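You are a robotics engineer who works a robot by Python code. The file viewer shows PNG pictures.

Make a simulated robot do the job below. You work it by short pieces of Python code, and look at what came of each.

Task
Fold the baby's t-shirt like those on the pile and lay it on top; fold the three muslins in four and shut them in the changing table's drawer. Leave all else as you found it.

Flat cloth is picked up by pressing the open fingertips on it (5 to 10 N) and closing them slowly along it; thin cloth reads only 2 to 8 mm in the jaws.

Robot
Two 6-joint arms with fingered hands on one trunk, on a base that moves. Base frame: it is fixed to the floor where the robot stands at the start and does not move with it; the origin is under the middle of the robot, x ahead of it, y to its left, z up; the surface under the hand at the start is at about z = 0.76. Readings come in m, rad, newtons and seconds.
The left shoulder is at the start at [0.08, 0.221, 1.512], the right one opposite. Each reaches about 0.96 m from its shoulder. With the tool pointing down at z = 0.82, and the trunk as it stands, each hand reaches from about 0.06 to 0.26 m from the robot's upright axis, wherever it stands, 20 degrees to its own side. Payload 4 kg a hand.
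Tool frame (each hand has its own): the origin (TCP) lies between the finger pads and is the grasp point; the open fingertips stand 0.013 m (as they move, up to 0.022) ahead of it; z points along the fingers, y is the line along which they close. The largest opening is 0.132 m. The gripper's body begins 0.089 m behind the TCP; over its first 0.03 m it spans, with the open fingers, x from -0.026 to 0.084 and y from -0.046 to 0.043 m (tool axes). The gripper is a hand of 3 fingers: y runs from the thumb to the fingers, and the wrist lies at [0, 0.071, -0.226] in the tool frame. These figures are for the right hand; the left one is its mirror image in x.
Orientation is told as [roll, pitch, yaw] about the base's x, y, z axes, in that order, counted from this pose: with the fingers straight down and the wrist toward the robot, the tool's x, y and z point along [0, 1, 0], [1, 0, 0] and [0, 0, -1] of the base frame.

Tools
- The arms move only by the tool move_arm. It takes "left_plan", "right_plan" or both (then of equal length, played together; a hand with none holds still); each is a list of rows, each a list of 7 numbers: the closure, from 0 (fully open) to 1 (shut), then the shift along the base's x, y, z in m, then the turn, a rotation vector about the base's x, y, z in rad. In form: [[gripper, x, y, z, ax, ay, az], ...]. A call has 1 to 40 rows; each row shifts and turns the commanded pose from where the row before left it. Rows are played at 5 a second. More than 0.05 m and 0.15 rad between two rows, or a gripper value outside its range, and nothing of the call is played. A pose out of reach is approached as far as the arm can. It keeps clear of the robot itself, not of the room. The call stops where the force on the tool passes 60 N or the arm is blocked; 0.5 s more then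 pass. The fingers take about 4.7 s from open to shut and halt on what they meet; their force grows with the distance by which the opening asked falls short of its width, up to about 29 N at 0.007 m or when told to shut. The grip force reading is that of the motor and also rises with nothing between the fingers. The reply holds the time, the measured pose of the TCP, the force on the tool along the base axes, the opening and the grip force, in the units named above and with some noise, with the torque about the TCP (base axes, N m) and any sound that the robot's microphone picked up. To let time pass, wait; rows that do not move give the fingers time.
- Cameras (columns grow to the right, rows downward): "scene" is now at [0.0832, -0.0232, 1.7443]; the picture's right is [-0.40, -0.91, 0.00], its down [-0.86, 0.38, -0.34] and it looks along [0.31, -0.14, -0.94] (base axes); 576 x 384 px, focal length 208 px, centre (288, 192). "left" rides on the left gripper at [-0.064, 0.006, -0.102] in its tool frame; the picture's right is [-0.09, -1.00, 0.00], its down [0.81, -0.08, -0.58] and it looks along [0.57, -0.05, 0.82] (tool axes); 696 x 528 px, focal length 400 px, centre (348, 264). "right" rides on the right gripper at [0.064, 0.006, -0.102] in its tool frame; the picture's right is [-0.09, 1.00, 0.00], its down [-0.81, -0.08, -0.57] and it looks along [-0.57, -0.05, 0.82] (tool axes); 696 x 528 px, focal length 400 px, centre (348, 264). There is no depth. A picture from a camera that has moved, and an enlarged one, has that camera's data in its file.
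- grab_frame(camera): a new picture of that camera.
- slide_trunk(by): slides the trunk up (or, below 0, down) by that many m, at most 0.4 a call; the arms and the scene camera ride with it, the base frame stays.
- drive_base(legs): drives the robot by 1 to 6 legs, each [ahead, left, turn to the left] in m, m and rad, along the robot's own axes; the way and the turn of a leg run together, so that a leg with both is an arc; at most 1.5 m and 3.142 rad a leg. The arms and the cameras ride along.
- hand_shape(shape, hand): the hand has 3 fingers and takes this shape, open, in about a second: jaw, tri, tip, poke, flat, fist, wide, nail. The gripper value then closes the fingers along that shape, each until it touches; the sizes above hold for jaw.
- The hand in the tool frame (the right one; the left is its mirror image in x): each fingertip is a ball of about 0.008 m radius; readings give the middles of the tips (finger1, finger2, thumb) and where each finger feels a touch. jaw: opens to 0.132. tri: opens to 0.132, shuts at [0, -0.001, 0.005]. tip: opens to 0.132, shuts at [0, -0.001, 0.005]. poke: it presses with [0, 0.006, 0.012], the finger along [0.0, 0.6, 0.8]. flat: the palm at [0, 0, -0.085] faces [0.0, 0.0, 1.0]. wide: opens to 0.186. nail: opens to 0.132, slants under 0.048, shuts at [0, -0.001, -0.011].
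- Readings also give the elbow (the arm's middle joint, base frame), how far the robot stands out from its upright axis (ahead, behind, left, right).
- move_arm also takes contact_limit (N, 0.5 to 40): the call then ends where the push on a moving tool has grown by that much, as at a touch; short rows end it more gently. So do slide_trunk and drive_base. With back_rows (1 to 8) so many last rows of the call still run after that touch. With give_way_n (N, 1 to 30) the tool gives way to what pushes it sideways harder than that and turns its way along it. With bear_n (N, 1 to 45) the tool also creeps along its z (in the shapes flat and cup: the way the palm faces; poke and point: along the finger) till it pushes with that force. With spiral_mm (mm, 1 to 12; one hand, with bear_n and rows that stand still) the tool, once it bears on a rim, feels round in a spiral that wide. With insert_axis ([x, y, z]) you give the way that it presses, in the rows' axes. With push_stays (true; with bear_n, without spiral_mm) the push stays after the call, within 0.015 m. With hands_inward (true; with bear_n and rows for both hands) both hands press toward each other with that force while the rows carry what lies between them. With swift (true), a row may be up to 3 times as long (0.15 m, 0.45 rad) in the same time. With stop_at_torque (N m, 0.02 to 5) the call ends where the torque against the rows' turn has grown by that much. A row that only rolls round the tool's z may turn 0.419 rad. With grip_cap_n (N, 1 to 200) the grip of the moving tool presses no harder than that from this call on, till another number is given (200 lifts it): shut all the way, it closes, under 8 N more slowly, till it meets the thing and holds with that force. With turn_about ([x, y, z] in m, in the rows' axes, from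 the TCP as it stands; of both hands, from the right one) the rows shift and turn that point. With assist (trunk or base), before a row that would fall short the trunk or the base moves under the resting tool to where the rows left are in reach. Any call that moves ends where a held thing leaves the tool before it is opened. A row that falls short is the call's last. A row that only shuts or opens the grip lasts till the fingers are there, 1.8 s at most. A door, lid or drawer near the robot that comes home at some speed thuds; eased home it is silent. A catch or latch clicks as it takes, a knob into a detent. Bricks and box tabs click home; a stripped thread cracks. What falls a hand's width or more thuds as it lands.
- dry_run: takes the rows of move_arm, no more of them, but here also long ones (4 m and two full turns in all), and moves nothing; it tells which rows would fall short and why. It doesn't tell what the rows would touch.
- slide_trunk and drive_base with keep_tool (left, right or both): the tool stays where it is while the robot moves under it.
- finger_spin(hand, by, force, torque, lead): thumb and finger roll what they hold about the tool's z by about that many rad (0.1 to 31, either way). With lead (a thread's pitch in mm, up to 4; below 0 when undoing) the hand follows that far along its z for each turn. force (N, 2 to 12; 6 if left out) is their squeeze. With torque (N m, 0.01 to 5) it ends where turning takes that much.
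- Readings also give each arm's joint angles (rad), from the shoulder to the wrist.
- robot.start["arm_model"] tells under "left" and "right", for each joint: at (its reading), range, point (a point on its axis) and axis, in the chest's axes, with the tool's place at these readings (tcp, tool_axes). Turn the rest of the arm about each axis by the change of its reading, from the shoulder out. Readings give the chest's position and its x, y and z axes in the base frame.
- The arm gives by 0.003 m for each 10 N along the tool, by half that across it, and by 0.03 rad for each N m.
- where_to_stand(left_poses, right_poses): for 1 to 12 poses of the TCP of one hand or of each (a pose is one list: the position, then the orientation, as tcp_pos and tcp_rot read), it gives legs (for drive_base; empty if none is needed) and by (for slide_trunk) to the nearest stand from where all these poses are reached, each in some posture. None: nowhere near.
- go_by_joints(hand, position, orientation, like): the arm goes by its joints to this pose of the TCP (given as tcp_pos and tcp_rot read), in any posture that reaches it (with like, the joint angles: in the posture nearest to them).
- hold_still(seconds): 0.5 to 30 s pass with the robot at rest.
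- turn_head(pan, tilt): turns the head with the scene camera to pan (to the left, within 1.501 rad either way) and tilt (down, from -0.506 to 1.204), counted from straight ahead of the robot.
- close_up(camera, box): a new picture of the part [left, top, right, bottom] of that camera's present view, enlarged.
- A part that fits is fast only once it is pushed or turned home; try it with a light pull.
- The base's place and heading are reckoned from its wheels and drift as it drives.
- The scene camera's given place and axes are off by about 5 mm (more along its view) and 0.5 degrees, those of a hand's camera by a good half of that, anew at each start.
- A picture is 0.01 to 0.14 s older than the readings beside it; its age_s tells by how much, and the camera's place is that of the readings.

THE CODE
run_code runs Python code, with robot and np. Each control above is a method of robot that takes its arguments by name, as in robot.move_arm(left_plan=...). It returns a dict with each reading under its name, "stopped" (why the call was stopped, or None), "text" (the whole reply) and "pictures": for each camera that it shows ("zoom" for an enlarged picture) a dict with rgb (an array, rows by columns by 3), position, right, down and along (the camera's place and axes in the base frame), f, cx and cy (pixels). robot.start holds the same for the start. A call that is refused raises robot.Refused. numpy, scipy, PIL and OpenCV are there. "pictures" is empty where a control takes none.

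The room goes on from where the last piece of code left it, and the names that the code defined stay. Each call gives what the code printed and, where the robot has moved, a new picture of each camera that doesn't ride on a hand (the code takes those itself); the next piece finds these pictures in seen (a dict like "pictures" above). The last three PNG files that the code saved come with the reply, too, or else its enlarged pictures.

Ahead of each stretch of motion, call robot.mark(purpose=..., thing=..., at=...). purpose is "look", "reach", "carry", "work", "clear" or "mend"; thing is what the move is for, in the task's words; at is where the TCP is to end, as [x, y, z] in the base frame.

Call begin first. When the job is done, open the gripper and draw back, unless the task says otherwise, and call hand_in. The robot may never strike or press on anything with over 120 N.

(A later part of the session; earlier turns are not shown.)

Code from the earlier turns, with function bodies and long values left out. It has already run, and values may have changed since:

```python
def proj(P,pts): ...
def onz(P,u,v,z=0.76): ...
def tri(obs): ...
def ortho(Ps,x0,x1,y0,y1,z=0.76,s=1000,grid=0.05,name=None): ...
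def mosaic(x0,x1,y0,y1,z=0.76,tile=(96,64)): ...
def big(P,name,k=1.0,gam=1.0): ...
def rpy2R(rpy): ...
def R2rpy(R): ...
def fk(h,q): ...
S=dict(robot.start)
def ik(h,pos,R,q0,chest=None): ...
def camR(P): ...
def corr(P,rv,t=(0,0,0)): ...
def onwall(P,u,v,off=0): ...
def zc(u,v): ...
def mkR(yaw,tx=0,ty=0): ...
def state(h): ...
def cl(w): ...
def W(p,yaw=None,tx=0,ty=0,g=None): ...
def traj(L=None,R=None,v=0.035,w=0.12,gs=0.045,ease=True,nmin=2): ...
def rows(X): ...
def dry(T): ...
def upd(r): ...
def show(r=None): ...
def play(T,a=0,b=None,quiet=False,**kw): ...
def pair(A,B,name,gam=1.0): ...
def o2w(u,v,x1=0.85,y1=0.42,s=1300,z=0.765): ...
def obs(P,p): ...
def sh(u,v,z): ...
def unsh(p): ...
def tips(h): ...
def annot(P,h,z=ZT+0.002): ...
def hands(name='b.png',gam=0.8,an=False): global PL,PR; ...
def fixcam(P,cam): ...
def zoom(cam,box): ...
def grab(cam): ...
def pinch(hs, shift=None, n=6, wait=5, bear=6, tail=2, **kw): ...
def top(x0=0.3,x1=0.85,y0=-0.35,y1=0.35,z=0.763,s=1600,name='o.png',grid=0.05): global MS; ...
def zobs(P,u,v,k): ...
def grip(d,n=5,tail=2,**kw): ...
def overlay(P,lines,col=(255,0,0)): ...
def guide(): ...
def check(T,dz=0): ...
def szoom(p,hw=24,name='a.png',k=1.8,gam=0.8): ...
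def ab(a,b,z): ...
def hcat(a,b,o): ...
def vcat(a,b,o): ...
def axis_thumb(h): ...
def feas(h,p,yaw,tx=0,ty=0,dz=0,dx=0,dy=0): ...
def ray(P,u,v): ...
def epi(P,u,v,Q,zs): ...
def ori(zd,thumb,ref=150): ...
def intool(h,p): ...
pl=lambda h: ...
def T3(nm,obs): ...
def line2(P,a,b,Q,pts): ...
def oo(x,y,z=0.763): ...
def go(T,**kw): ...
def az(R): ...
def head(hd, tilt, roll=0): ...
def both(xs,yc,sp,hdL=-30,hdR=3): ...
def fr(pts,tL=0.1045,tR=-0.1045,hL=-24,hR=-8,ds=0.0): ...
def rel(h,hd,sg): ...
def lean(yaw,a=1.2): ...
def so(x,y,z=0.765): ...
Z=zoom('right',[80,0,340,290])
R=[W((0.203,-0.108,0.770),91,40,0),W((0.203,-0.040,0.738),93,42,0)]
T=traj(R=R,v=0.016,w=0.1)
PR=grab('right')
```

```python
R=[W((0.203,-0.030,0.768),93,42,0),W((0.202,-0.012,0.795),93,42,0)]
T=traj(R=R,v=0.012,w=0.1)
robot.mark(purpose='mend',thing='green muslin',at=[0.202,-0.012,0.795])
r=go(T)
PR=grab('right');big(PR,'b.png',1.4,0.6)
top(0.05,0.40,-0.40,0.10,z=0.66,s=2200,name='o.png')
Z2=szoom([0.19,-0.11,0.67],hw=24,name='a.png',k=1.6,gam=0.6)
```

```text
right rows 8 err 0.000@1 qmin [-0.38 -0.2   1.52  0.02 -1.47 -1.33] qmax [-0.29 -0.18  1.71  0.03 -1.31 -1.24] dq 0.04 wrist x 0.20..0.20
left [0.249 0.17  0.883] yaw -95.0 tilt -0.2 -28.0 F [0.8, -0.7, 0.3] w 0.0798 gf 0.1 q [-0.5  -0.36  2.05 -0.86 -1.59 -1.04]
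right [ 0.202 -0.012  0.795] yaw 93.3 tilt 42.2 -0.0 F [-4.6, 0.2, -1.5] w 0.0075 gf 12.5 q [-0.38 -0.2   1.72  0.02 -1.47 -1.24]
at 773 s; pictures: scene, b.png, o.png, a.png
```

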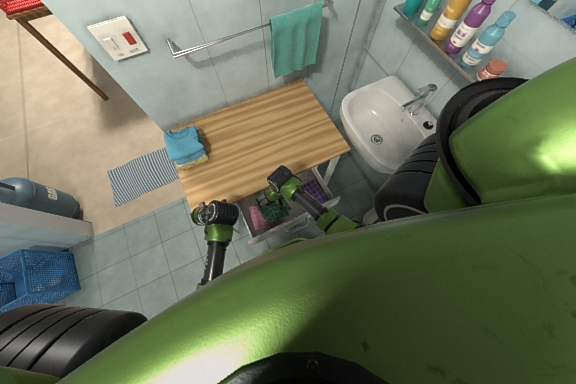

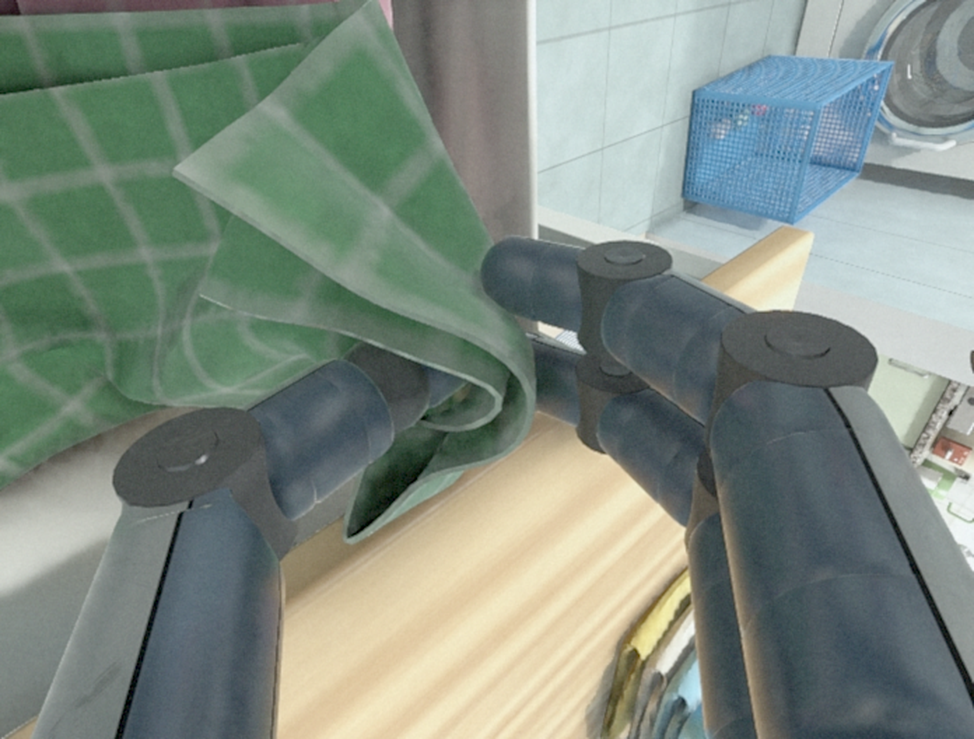

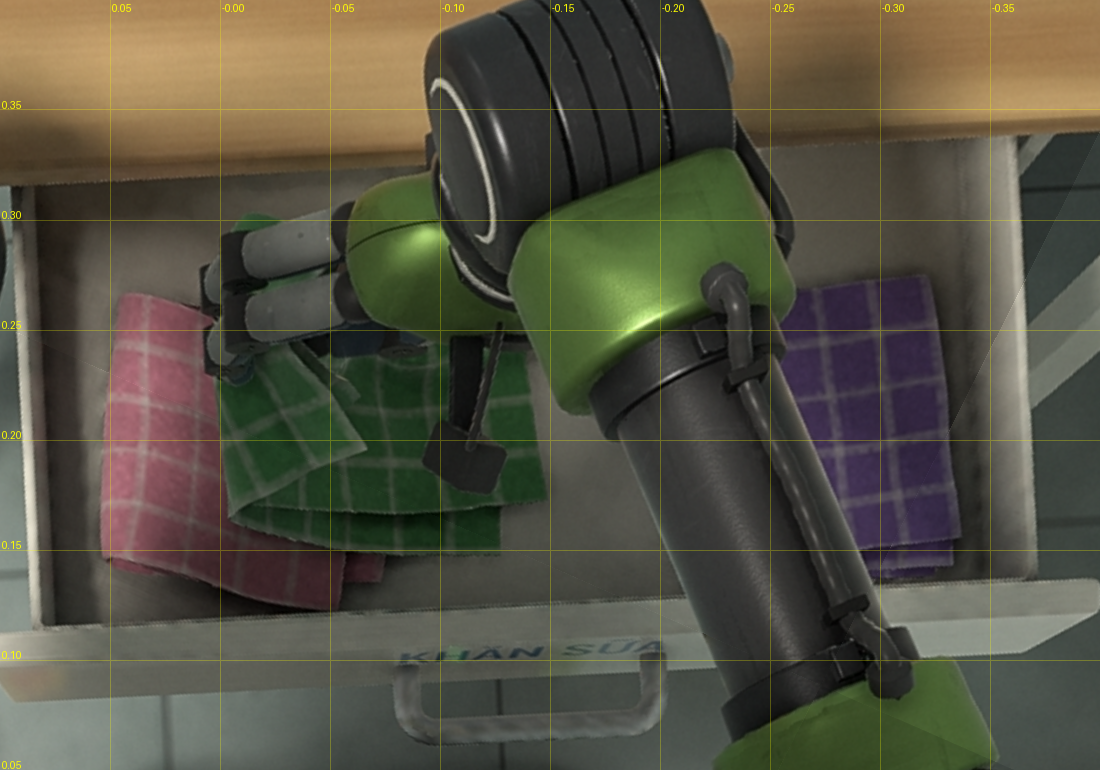

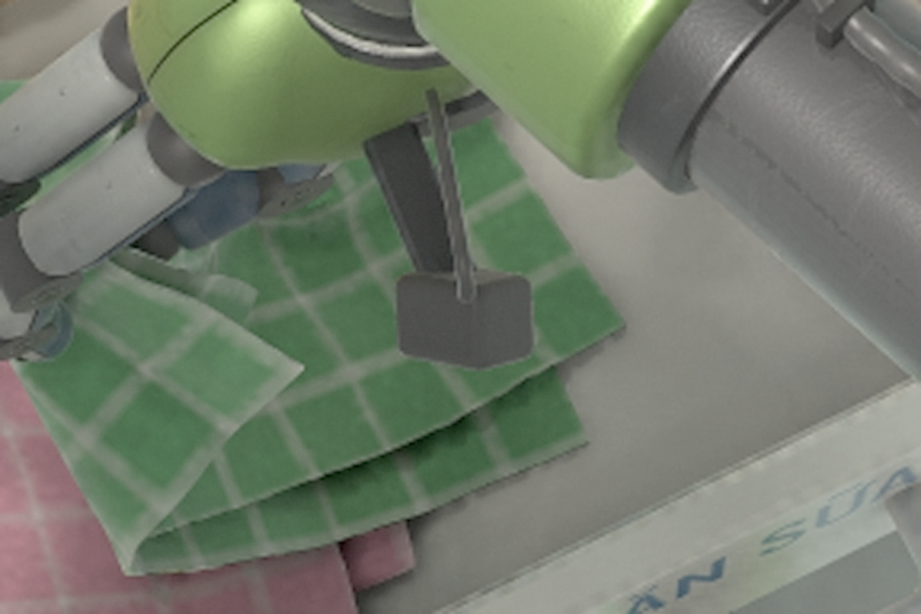

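```python
R=[W((0.202,-0.06,0.85),92,45,0),W((0.203,-0.13,0.892),89,46,0),W((0.204,-0.222,0.897),86,46,0)]
T=traj(R=R,v=0.02,w=0.1)
check(T);dry(T)
robot.mark(purpose='mend',thing='green muslin',at=[0.204,-0.222,0.897])
r=go(T)
PR=grab('right');big(PR,'b.png',1.4,0.6)
top(0.05,0.40,-0.40,0.10,z=0.66,s=2200,name='o.png')
Z2=szoom([0.19,-0.21,0.76],hw=24,name='a.png',k=1.6,gam=0.6)
```

```text
right rows 15 err 0.000@0 qmin [-0.38 -0.26  1.71  0.02 -1.87 -1.87] qmax [ 0.37 -0.18  2.01  0.11 -1.47 -1.24] dq 0.06 wrist x 0.20..0.21
every row is in reach
right fingertips at the last pose, as now bent (base frame): [[0.192, -0.214, 0.901], [0.216, -0.215, 0.899], [0.203, -0.225, 0.892]]
right rows 15 err 0.000@0 qmin [-0.38 -0.26  1.71  0.02 -1.87 -1.87] qmax [ 0.37 -0.18  2.01  0.11 -1.47 -1.24] dq 0.06 wrist x 0.20..0.21
left [0.249 0.17  0.883] yaw -95.0 tilt -0.2 -28.0 F [0.6, -0.6, 0.5] w 0.0798 gf 0.0 q [-0.5  -0.36  2.05 -0.86 -1.59 -1.04]
right [ 0.204 -0.222  0.897] yaw 86.2 tilt 45.9 -0.0 F [-4.7, 1.2, -0.4] w 0.0072 gf 11.9 q [ 0.36 -0.18  1.98  0.08 -1.87 -1.87]
at 779 s; pictures: scene, b.png, o.png, a.png
```

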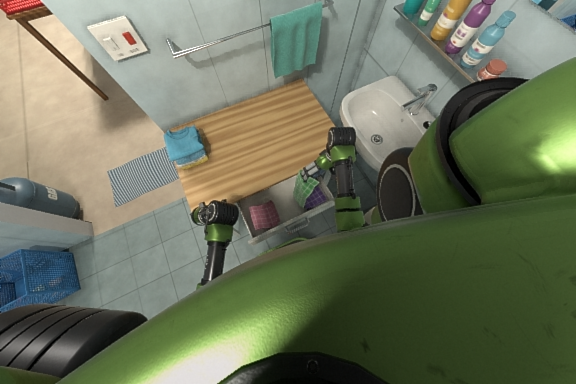

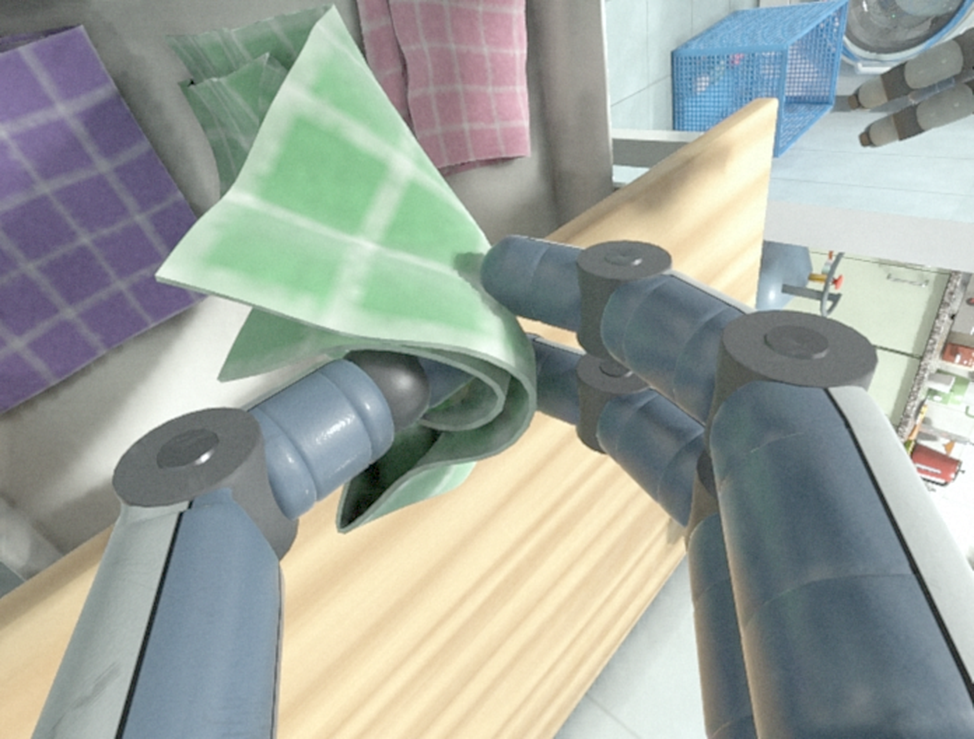

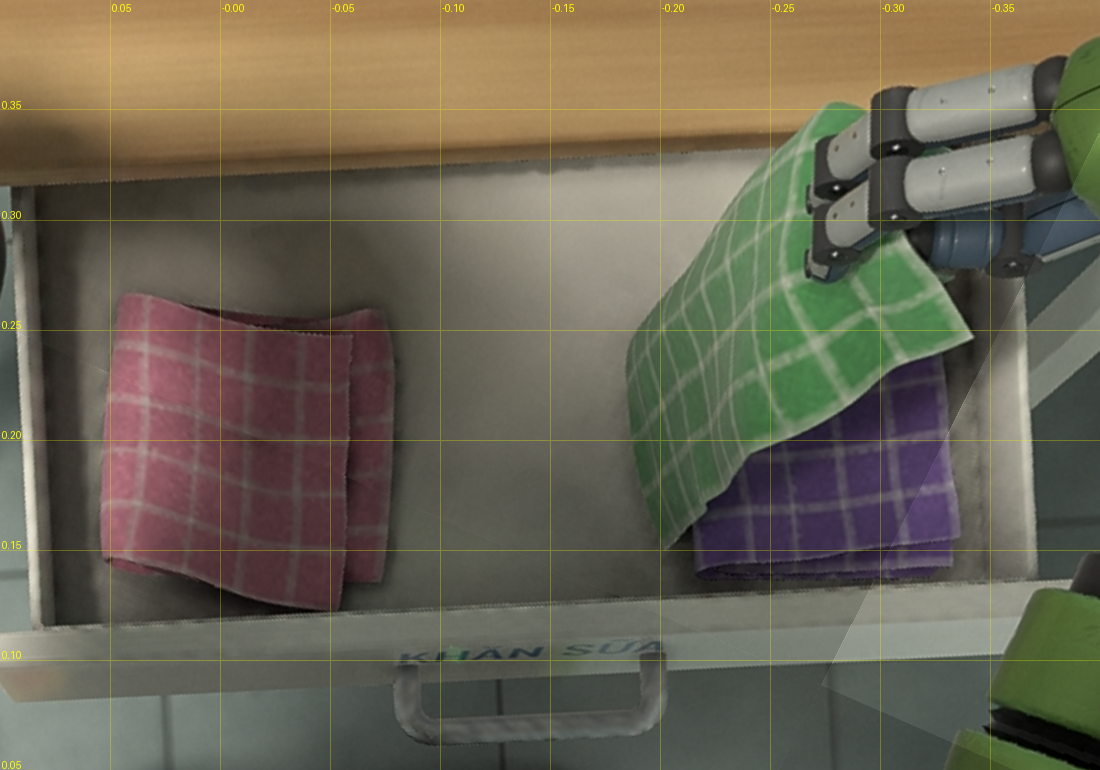

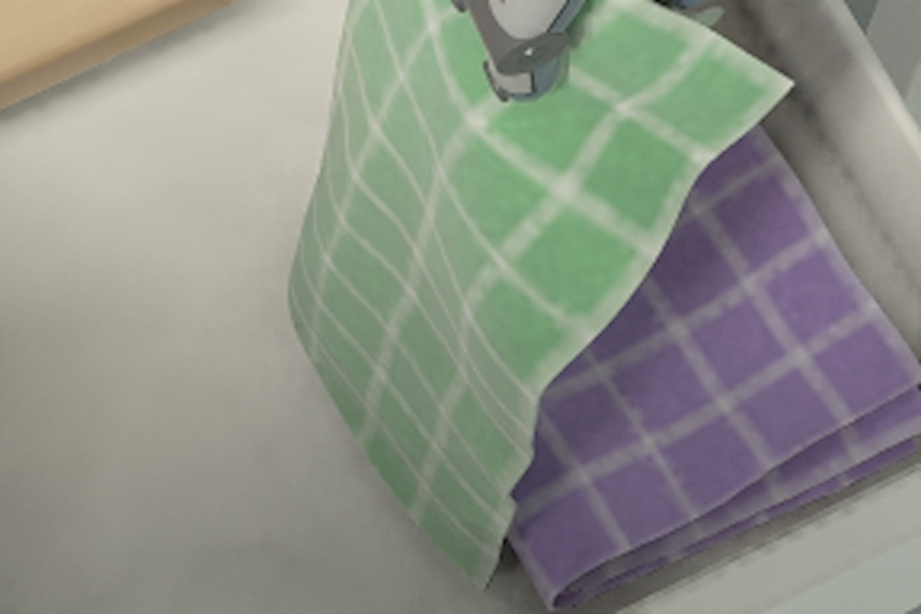

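```python
P=grab('scene')
p=T3('outer corner',[so(0.151,-0.2025,0.66),(PR,168/1.4,38/1.4)])
for zz in (p[2]-0.01,p[2],p[2]+0.01): print(onz(PR,180/1.4,83/1.4,zz).round(3),onz(PR,220/1.4,190/1.4,zz).round(3))
Z=zoom('right',[100,0,260,140]);big(Z,'a.png',1.6,0.7)
print(onz(*so(0.235,-0.185,0.66),p[2]-0.01))
```

```text
outer corner [ 0.141 -0.195  0.704] [0. 0.]
[ 0.156 -0.194  0.694] [ 0.201 -0.197  0.694]
[ 0.156 -0.198  0.704] [ 0.199 -0.2    0.704]
[ 0.155 -0.201  0.714] [ 0.197 -0.204  0.714]
[ 0.224 -0.18   0.694]
at 779 s; pictures: a.png
```

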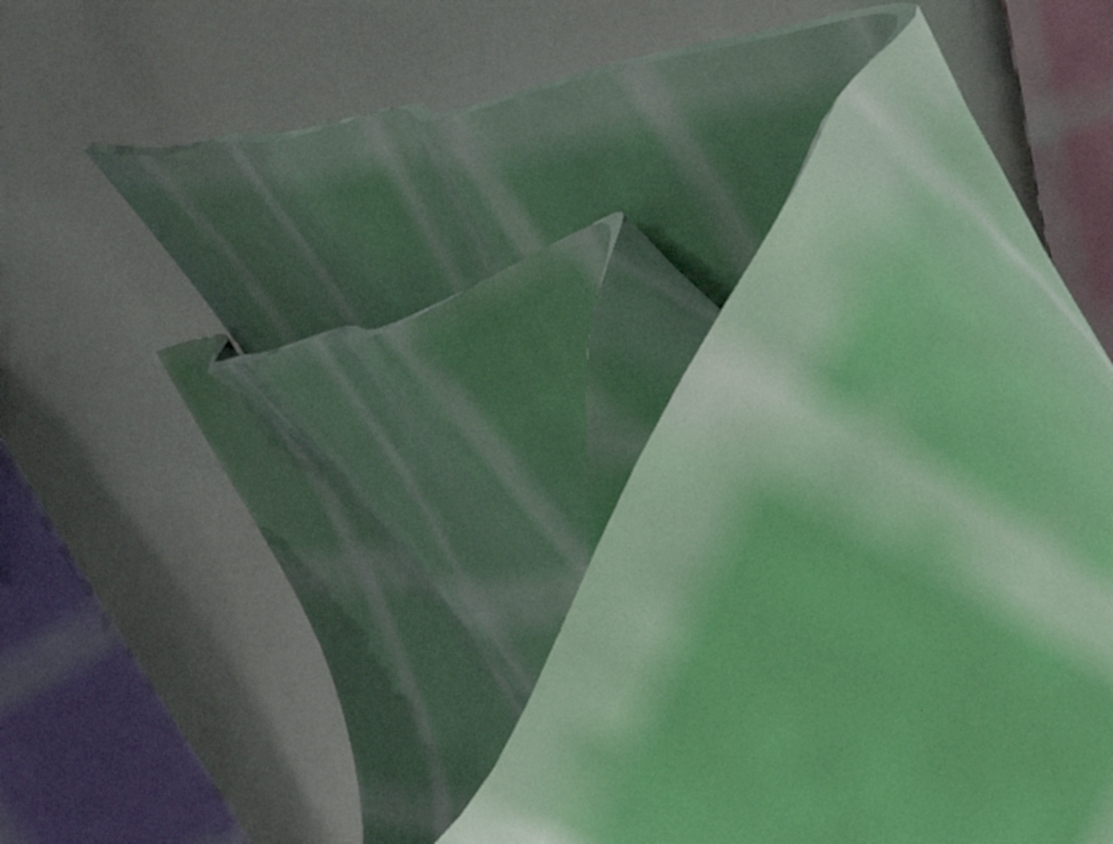

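```python
R=[W((0.204,-0.240,0.880),86,45,0),W((0.204,-0.234,0.856),86,45,0),W((0.204,-0.198,0.838),87,44,0),W((0.204,-0.15,0.818),89,43,0),W((0.203,-0.106,0.794),91,42,0),W((0.203,-0.070,0.765),92,42,0),W((0.203,-0.046,0.738),93,42,0)]
T=traj(R=R,v=0.016,w=0.1)
robot.mark(purpose='work',thing='green muslin',at=[0.203,-0.046,0.738])
r=go(T)
PR=grab('right');big(PR,'b.png',1.4,0.6)
top(0.05,0.40,-0.40,0.10,z=0.66,s=2200,name='o.png')
Z2=szoom([0.19,-0.13,0.67],hw=24,name='a.png',k=1.6,gam=0.6)
```

```text
right rows 20 err 0.000@0 qmin [-0.27 -0.24  1.53  0.03 -1.87 -1.92] qmax [ 0.41 -0.17  1.97  0.08 -1.3  -1.35] dq 0.05 wrist x 0.20..0.21
left [0.249 0.17  0.883] yaw -95.0 tilt -0.2 -28.0 F [0.5, -0.7, 0.5] w 0.0798 gf 0.0 q [-0.5  -0.36  2.05 -0.86 -1.59 -1.04]
right [ 0.203 -0.046  0.738] yaw 92.3 tilt 42.2 -0.2 F [-4.2, 0.4, -0.5] w 0.0072 gf 12.1 q [-0.27 -0.19  1.53  0.03 -1.31 -1.34]
at 783 s; pictures: scene, b.png, o.png, a.png
```

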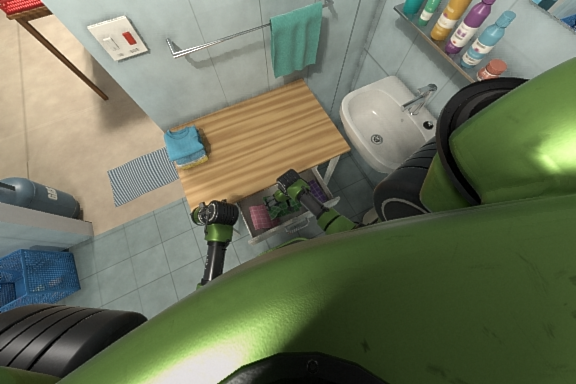

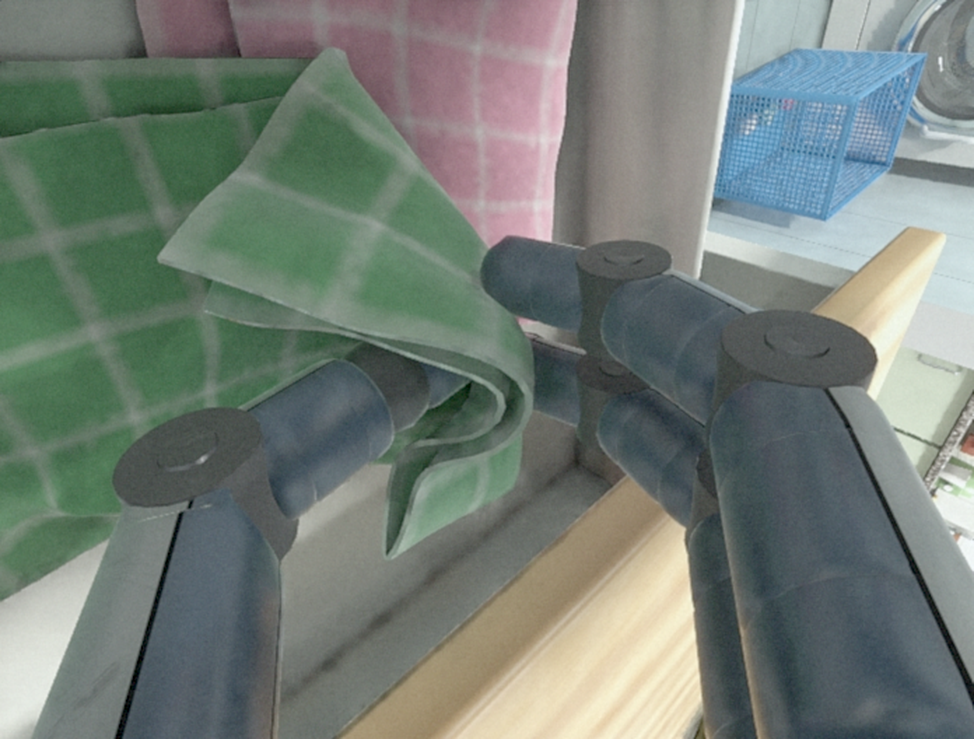

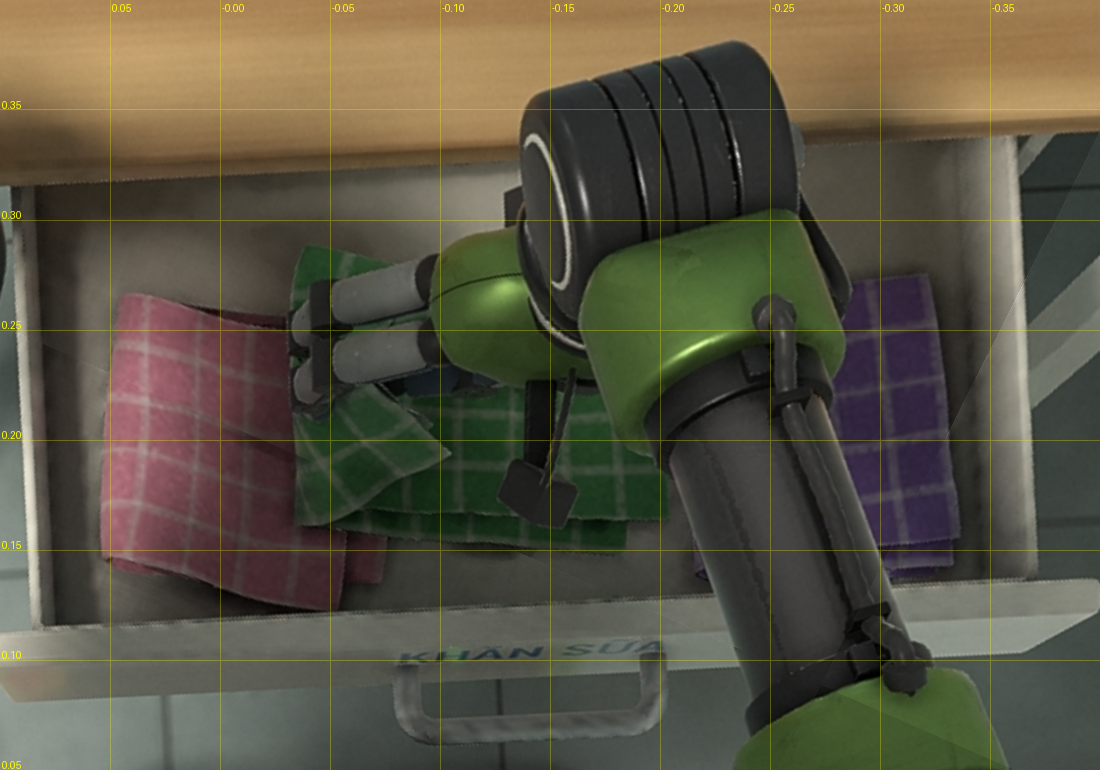

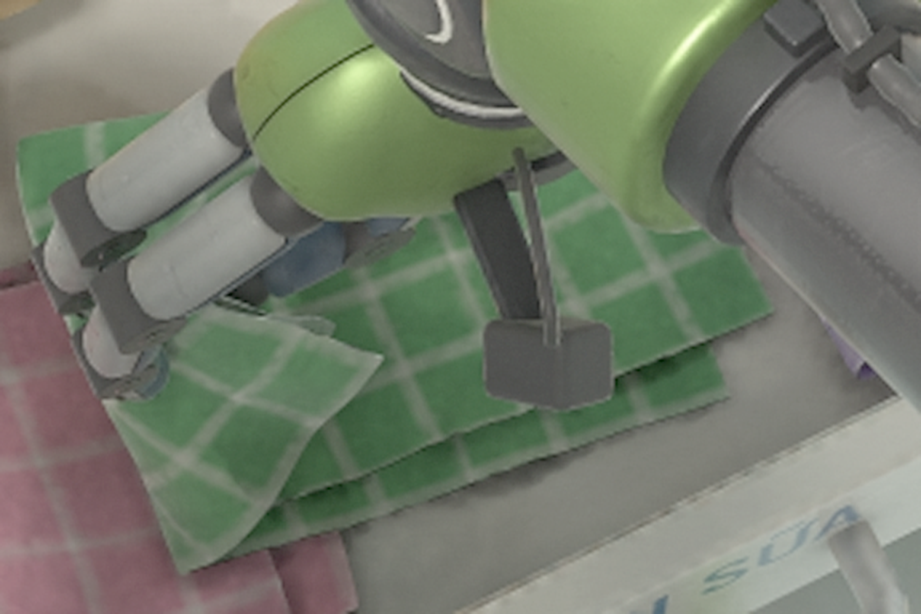

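```python
for uv in ((0,598),(105,540),(0,60),(140,58),(0,137)):
    print(uv,onz(PR,uv[0]/1.4,uv[1]/1.4,0.662).round(3))
R=[W((0.204,-0.073,0.724),92,43,0),W((0.205,-0.113,0.710),91,44,0),W((0.206,-0.143,0.697),90,45,0),W((0.206,-0.160,0.690),90,45,0)]
T=traj(R=R,v=0.012,w=0.1)
robot.mark(purpose='work',thing='green muslin',at=[0.206,-0.160,0.690])
r=go(T)
PR=grab('right');big(PR,'b.png',1.4,0.6)
top(0.05,0.40,-0.40,0.10,z=0.665,s=2200,name='o.png')
Z2=szoom([0.19,-0.13,0.67],hw=24,name='a.png',k=1.6,gam=0.6)
```

```text
(0, 598) [ 0.266 -0.155  0.662]
(105, 540) [ 0.265 -0.13   0.662]
(0, 60) [ 0.148 -0.101  0.662]
(140, 58) [ 0.15  -0.077  0.662]
(0, 137) [ 0.161 -0.107  0.662]
right rows 13 err 0.000@13 qmin [-0.27 -0.18  1.3   0.03 -1.31 -1.77] qmax [ 0.16 -0.12  1.53  0.09 -1.2  -1.34] dq 0.04 wrist x 0.20..0.21
left [0.249 0.17  0.883] yaw -95.0 tilt -0.2 -28.0 F [0.6, -0.8, 0.5] w 0.0798 gf 0.1 q [-0.5  -0.36  2.05 -0.86 -1.59 -1.04]
right [ 0.205 -0.16   0.69 ] yaw 90.2 tilt 44.8 0.1 F [-4.7, 1.1, -0.7] w 0.0072 gf 12.2 q [ 0.16 -0.13  1.31  0.09 -1.2  -1.77]
at 786 s; pictures: scene, b.png, o.png, a.png
```

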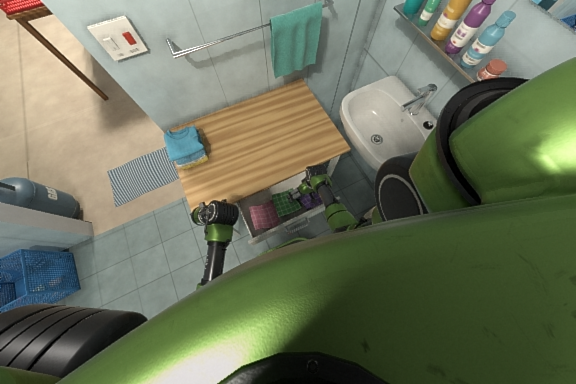

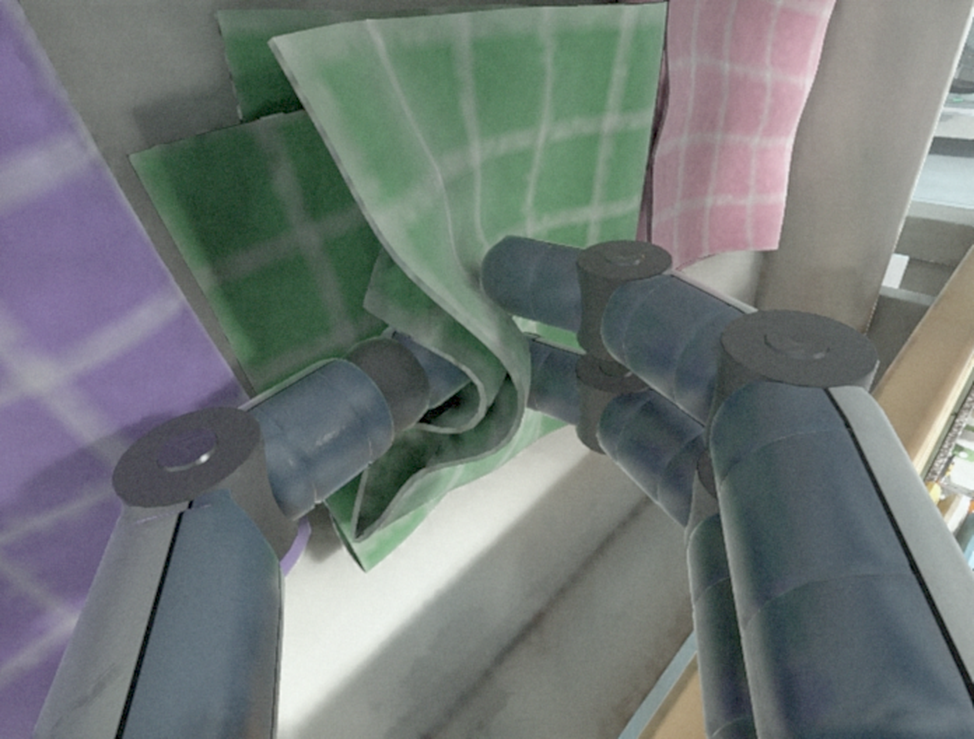

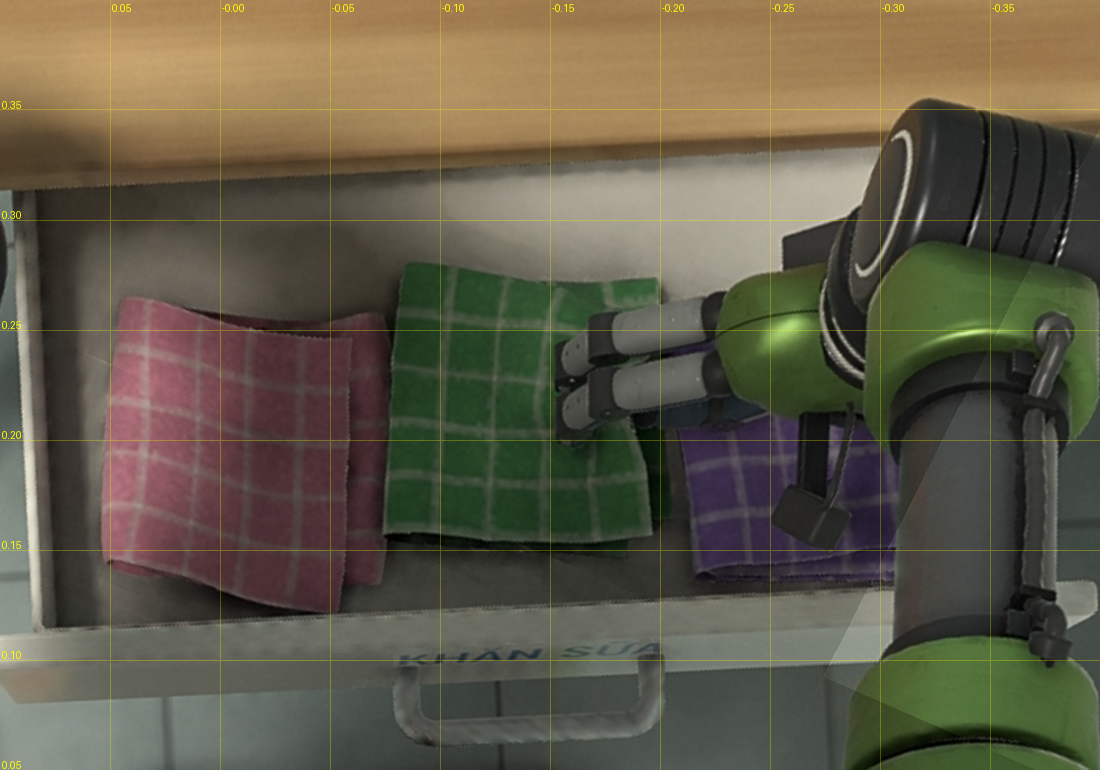

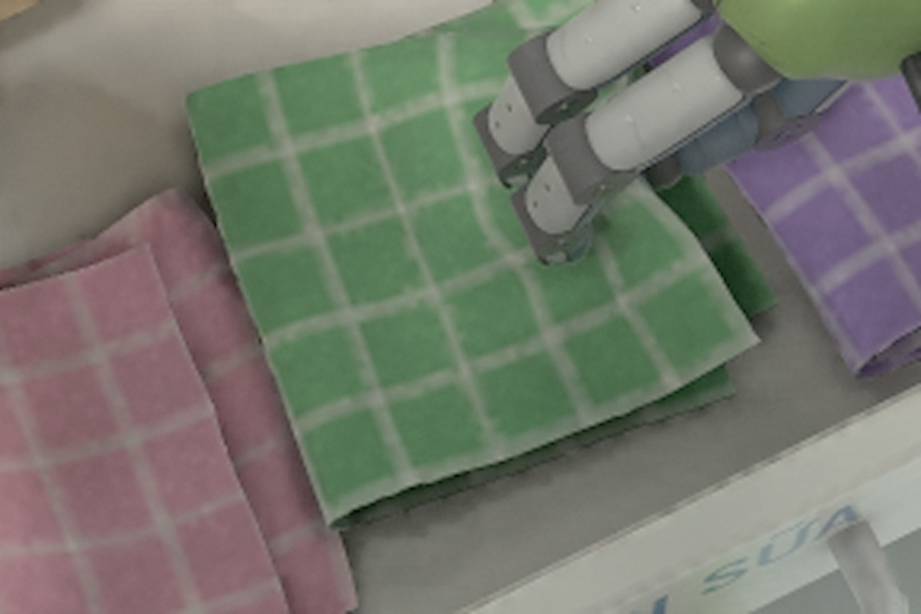

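```python
Z=zoom('right',[180,110,420,420]);big(Z,'a.png',1.6,0.6)
for zz in (0.665,0.672,0.68,0.688): print(zz,onz(PR,365/1.4,305/1.4,zz).round(3),onz(PR,270/1.4,40/1.4,zz).round(3),onz(PR,357/1.4,540/1.4,zz).round(3))
print(tips('right').round(4))
```

```text
0.665 [ 0.198 -0.175  0.665] [ 0.146 -0.181  0.665] [ 0.261 -0.194  0.665]
0.672 [ 0.194 -0.179  0.672] [ 0.146 -0.184  0.672] [ 0.253 -0.197  0.672]
0.68 [ 0.19  -0.183  0.68 ] [ 0.145 -0.188  0.68 ] [ 0.243 -0.2    0.68 ]
0.688 [ 0.185 -0.188  0.688] [ 0.145 -0.192  0.688] [ 0.234 -0.202  0.688]
[[ 0.193 -0.154  0.693]
 [ 0.217 -0.153  0.693]
 [ 0.205 -0.163  0.685]]
at 786 s; pictures: a.png
```

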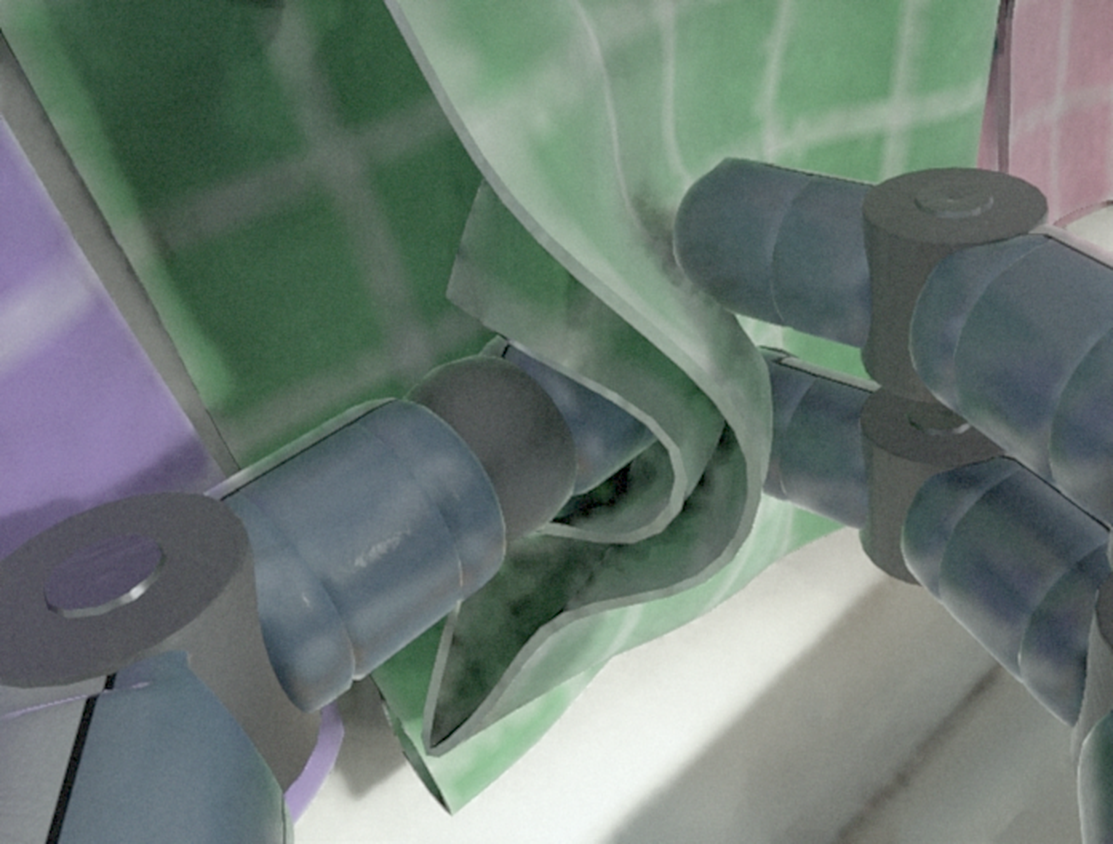

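```python
R=[W((0.205,-0.160,0.696),90,45,0,g=cl(0.019)),W((0.186,-0.164,0.697),90,45,0,g=cl(0.021))]
T=traj(R=R,v=0.007,w=0.1,gs=0.03)
robot.mark(purpose='clear',thing='green muslin',at=[0.186,-0.164,0.697])
r=go(T)
PR=grab('right');big(PR,'b.png',1.4,0.6)
top(0.05,0.40,-0.40,0.10,z=0.665,s=2200,name='o.png')
```

```text
right rows 10 err 0.000@10 qmin [ 0.16 -0.18  1.31  0.09 -1.22 -1.79] qmax [ 0.19 -0.13  1.38  0.09 -1.2  -1.77] dq 0.02 wrist x 0.19..0.21
left [0.249 0.17  0.883] yaw -95.0 tilt -0.2 -28.0 F [0.5, -0.7, 0.2] w 0.0798 gf 0.1 q [-0.5  -0.36  2.05 -0.86 -1.59 -1.04]
right [ 0.186 -0.164  0.697] yaw 90.3 tilt 45.2 0.0 F [-4.2, 1.0, -0.6] w 0.0203 gf 0.1 q [ 0.19 -0.18  1.38  0.1  -1.21 -1.8 ]
at 789 s; pictures: scene, b.png, o.png
```

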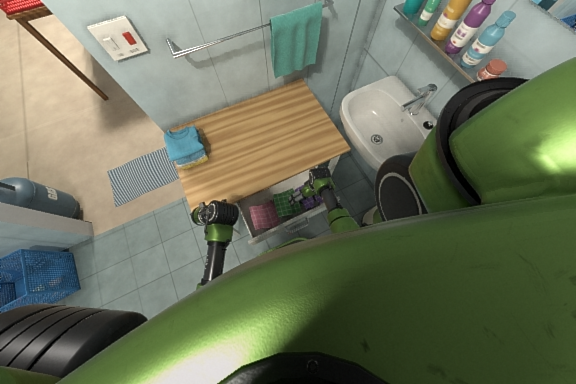

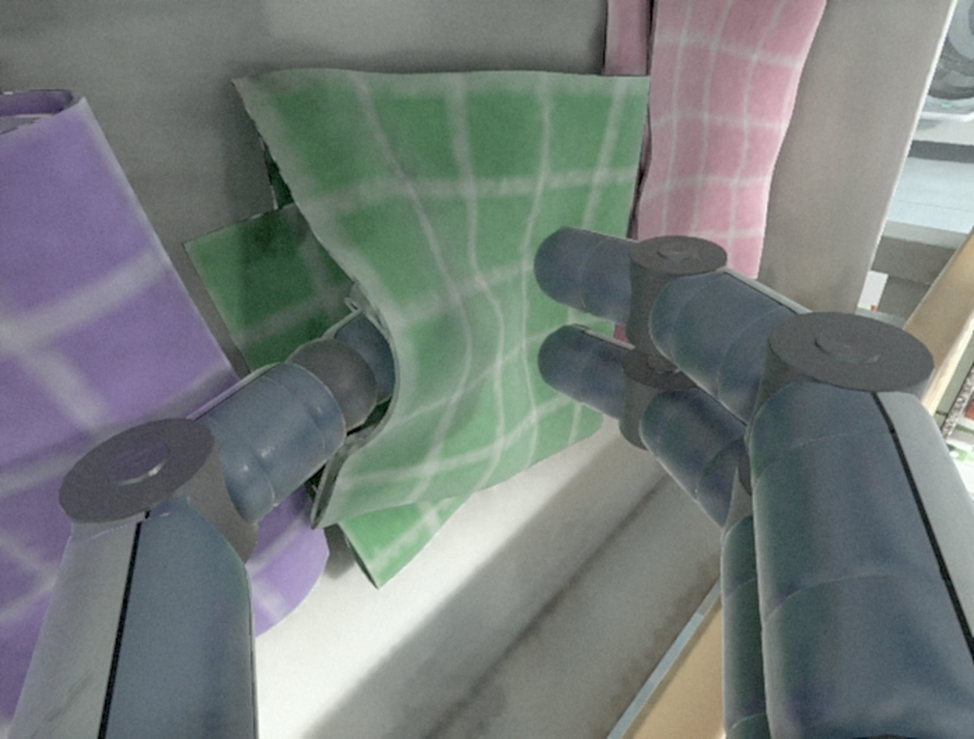

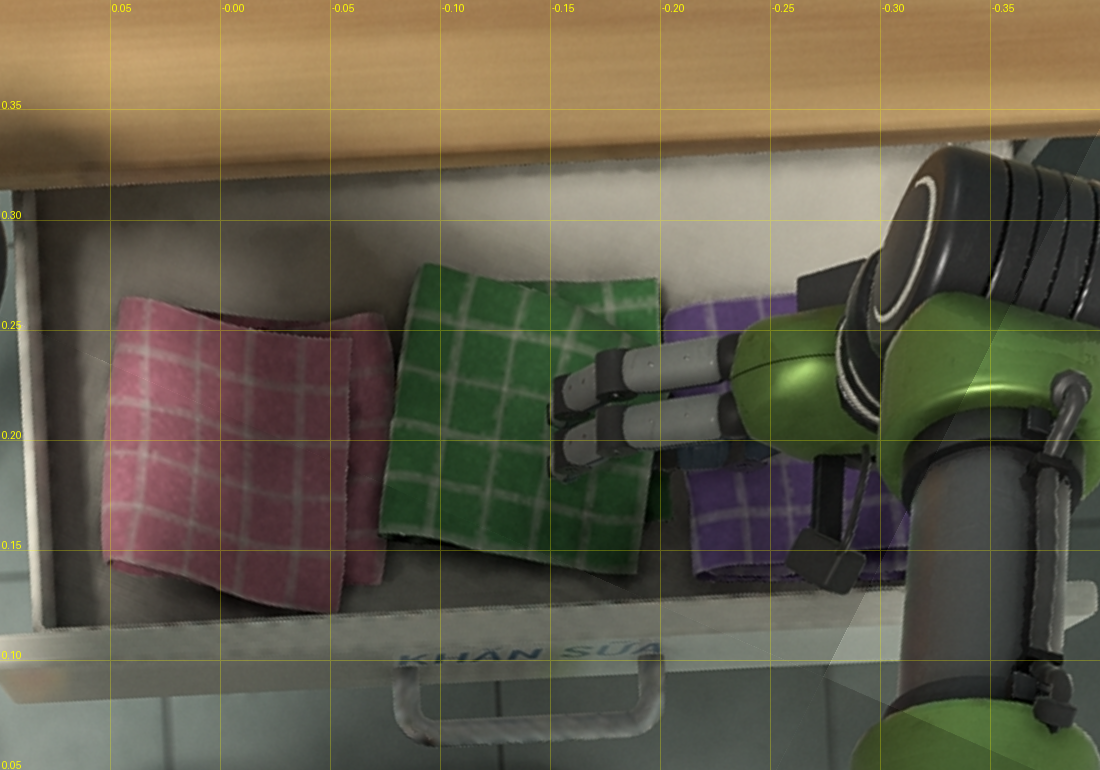

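```python
Z=zoom('right',[170,130,350,400]);big(Z,'a.png',1.6,0.55)
for zz in (0.665,0.672,0.68): print(zz,onz(PR,347/1.4,300/1.4,zz).round(3),onz(PR,234/1.4,80/1.4,zz).round(3),onz(PR,312/1.4,525/1.4,zz).round(3))
print(tips('right').round(4))
```

```text
0.665 [ 0.18  -0.18   0.665] [ 0.133 -0.19   0.665] [ 0.234 -0.206  0.665]
0.672 [ 0.176 -0.183  0.672] [ 0.132 -0.193  0.672] [ 0.227 -0.207  0.672]
0.68 [ 0.172 -0.187  0.68 ] [ 0.131 -0.196  0.68 ] [ 0.219 -0.21   0.68 ]
[[ 0.175 -0.147  0.706]
 [ 0.198 -0.148  0.706]
 [ 0.186 -0.175  0.68 ]]
at 789 s; pictures: a.png
```

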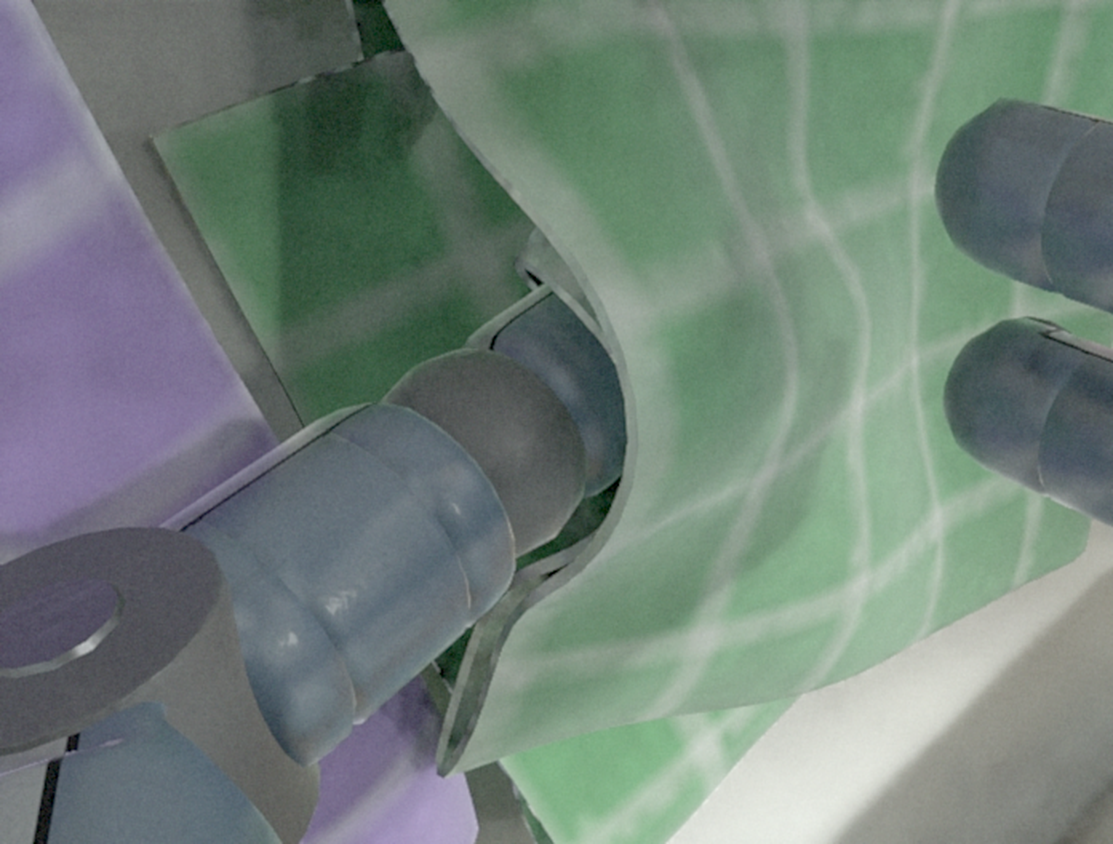

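```python
T=traj(R=[W((0.186,-0.163,0.694),90,45,0,g=1.0)],v=0.007,gs=0.04,ease=False)
robot.mark(purpose='mend',thing='green muslin',at=[0.18,-0.157,0.716])
r=go(T,grip_cap_n=4)
for i in range(3):
    if S['right_grip_force']>3 and S['right_width']<0.011: break
    r=robot.move_arm(right_plan=[[1,0,0,0,0,0,0]]);upd(r)
show()
PR=grab('right');big(PR,'a.png',1.4,0.6)
if S['right_width']>0.003:
    T=traj(R=[W((0.180,-0.157,0.716),90,45,0)],v=0.007)
    r=go(T)
PR=grab('right');big(PR,'b.png',1.4,0.6)
top(0.05,0.40,-0.40,0.10,z=0.665,s=2200,name='o.png')
```

```text
right rows 4 err 0.000@0 qmin [ 0.18 -0.18  1.37  0.09 -1.21 -1.8 ] qmax [ 0.19 -0.18  1.37  0.1  -1.21 -1.79] dq 0.00 wrist x 0.19..0.19
left [0.249 0.17  0.883] yaw -95.0 tilt -0.2 -28.0 F [0.7, -0.7, 0.5] w 0.0798 gf 0.0 q [-0.5  -0.36  2.05 -0.86 -1.59 -1.04]
right [ 0.185 -0.163  0.694] yaw 89.8 tilt 44.7 -0.1 F [-4.8, 0.8, -0.3] w 0.0 gf 0.0 q [ 0.18 -0.19  1.38  0.09 -1.21 -1.78]
left [0.249 0.17  0.883] yaw -95.0 tilt -0.2 -28.0 F [0.8, -0.7, 0.3] w 0.0798 gf 0.0 q [-0.5  -0.36  2.05 -0.86 -1.59 -1.04]
right [ 0.186 -0.163  0.694] yaw 89.8 tilt 44.7 -0.1 F [-4.7, 0.8, -0.6] w 0.0 gf 3.6 q [ 0.18 -0.18  1.38  0.09 -1.21 -1.78]
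at 791 s; pictures: scene, a.png, b.png, o.png
```

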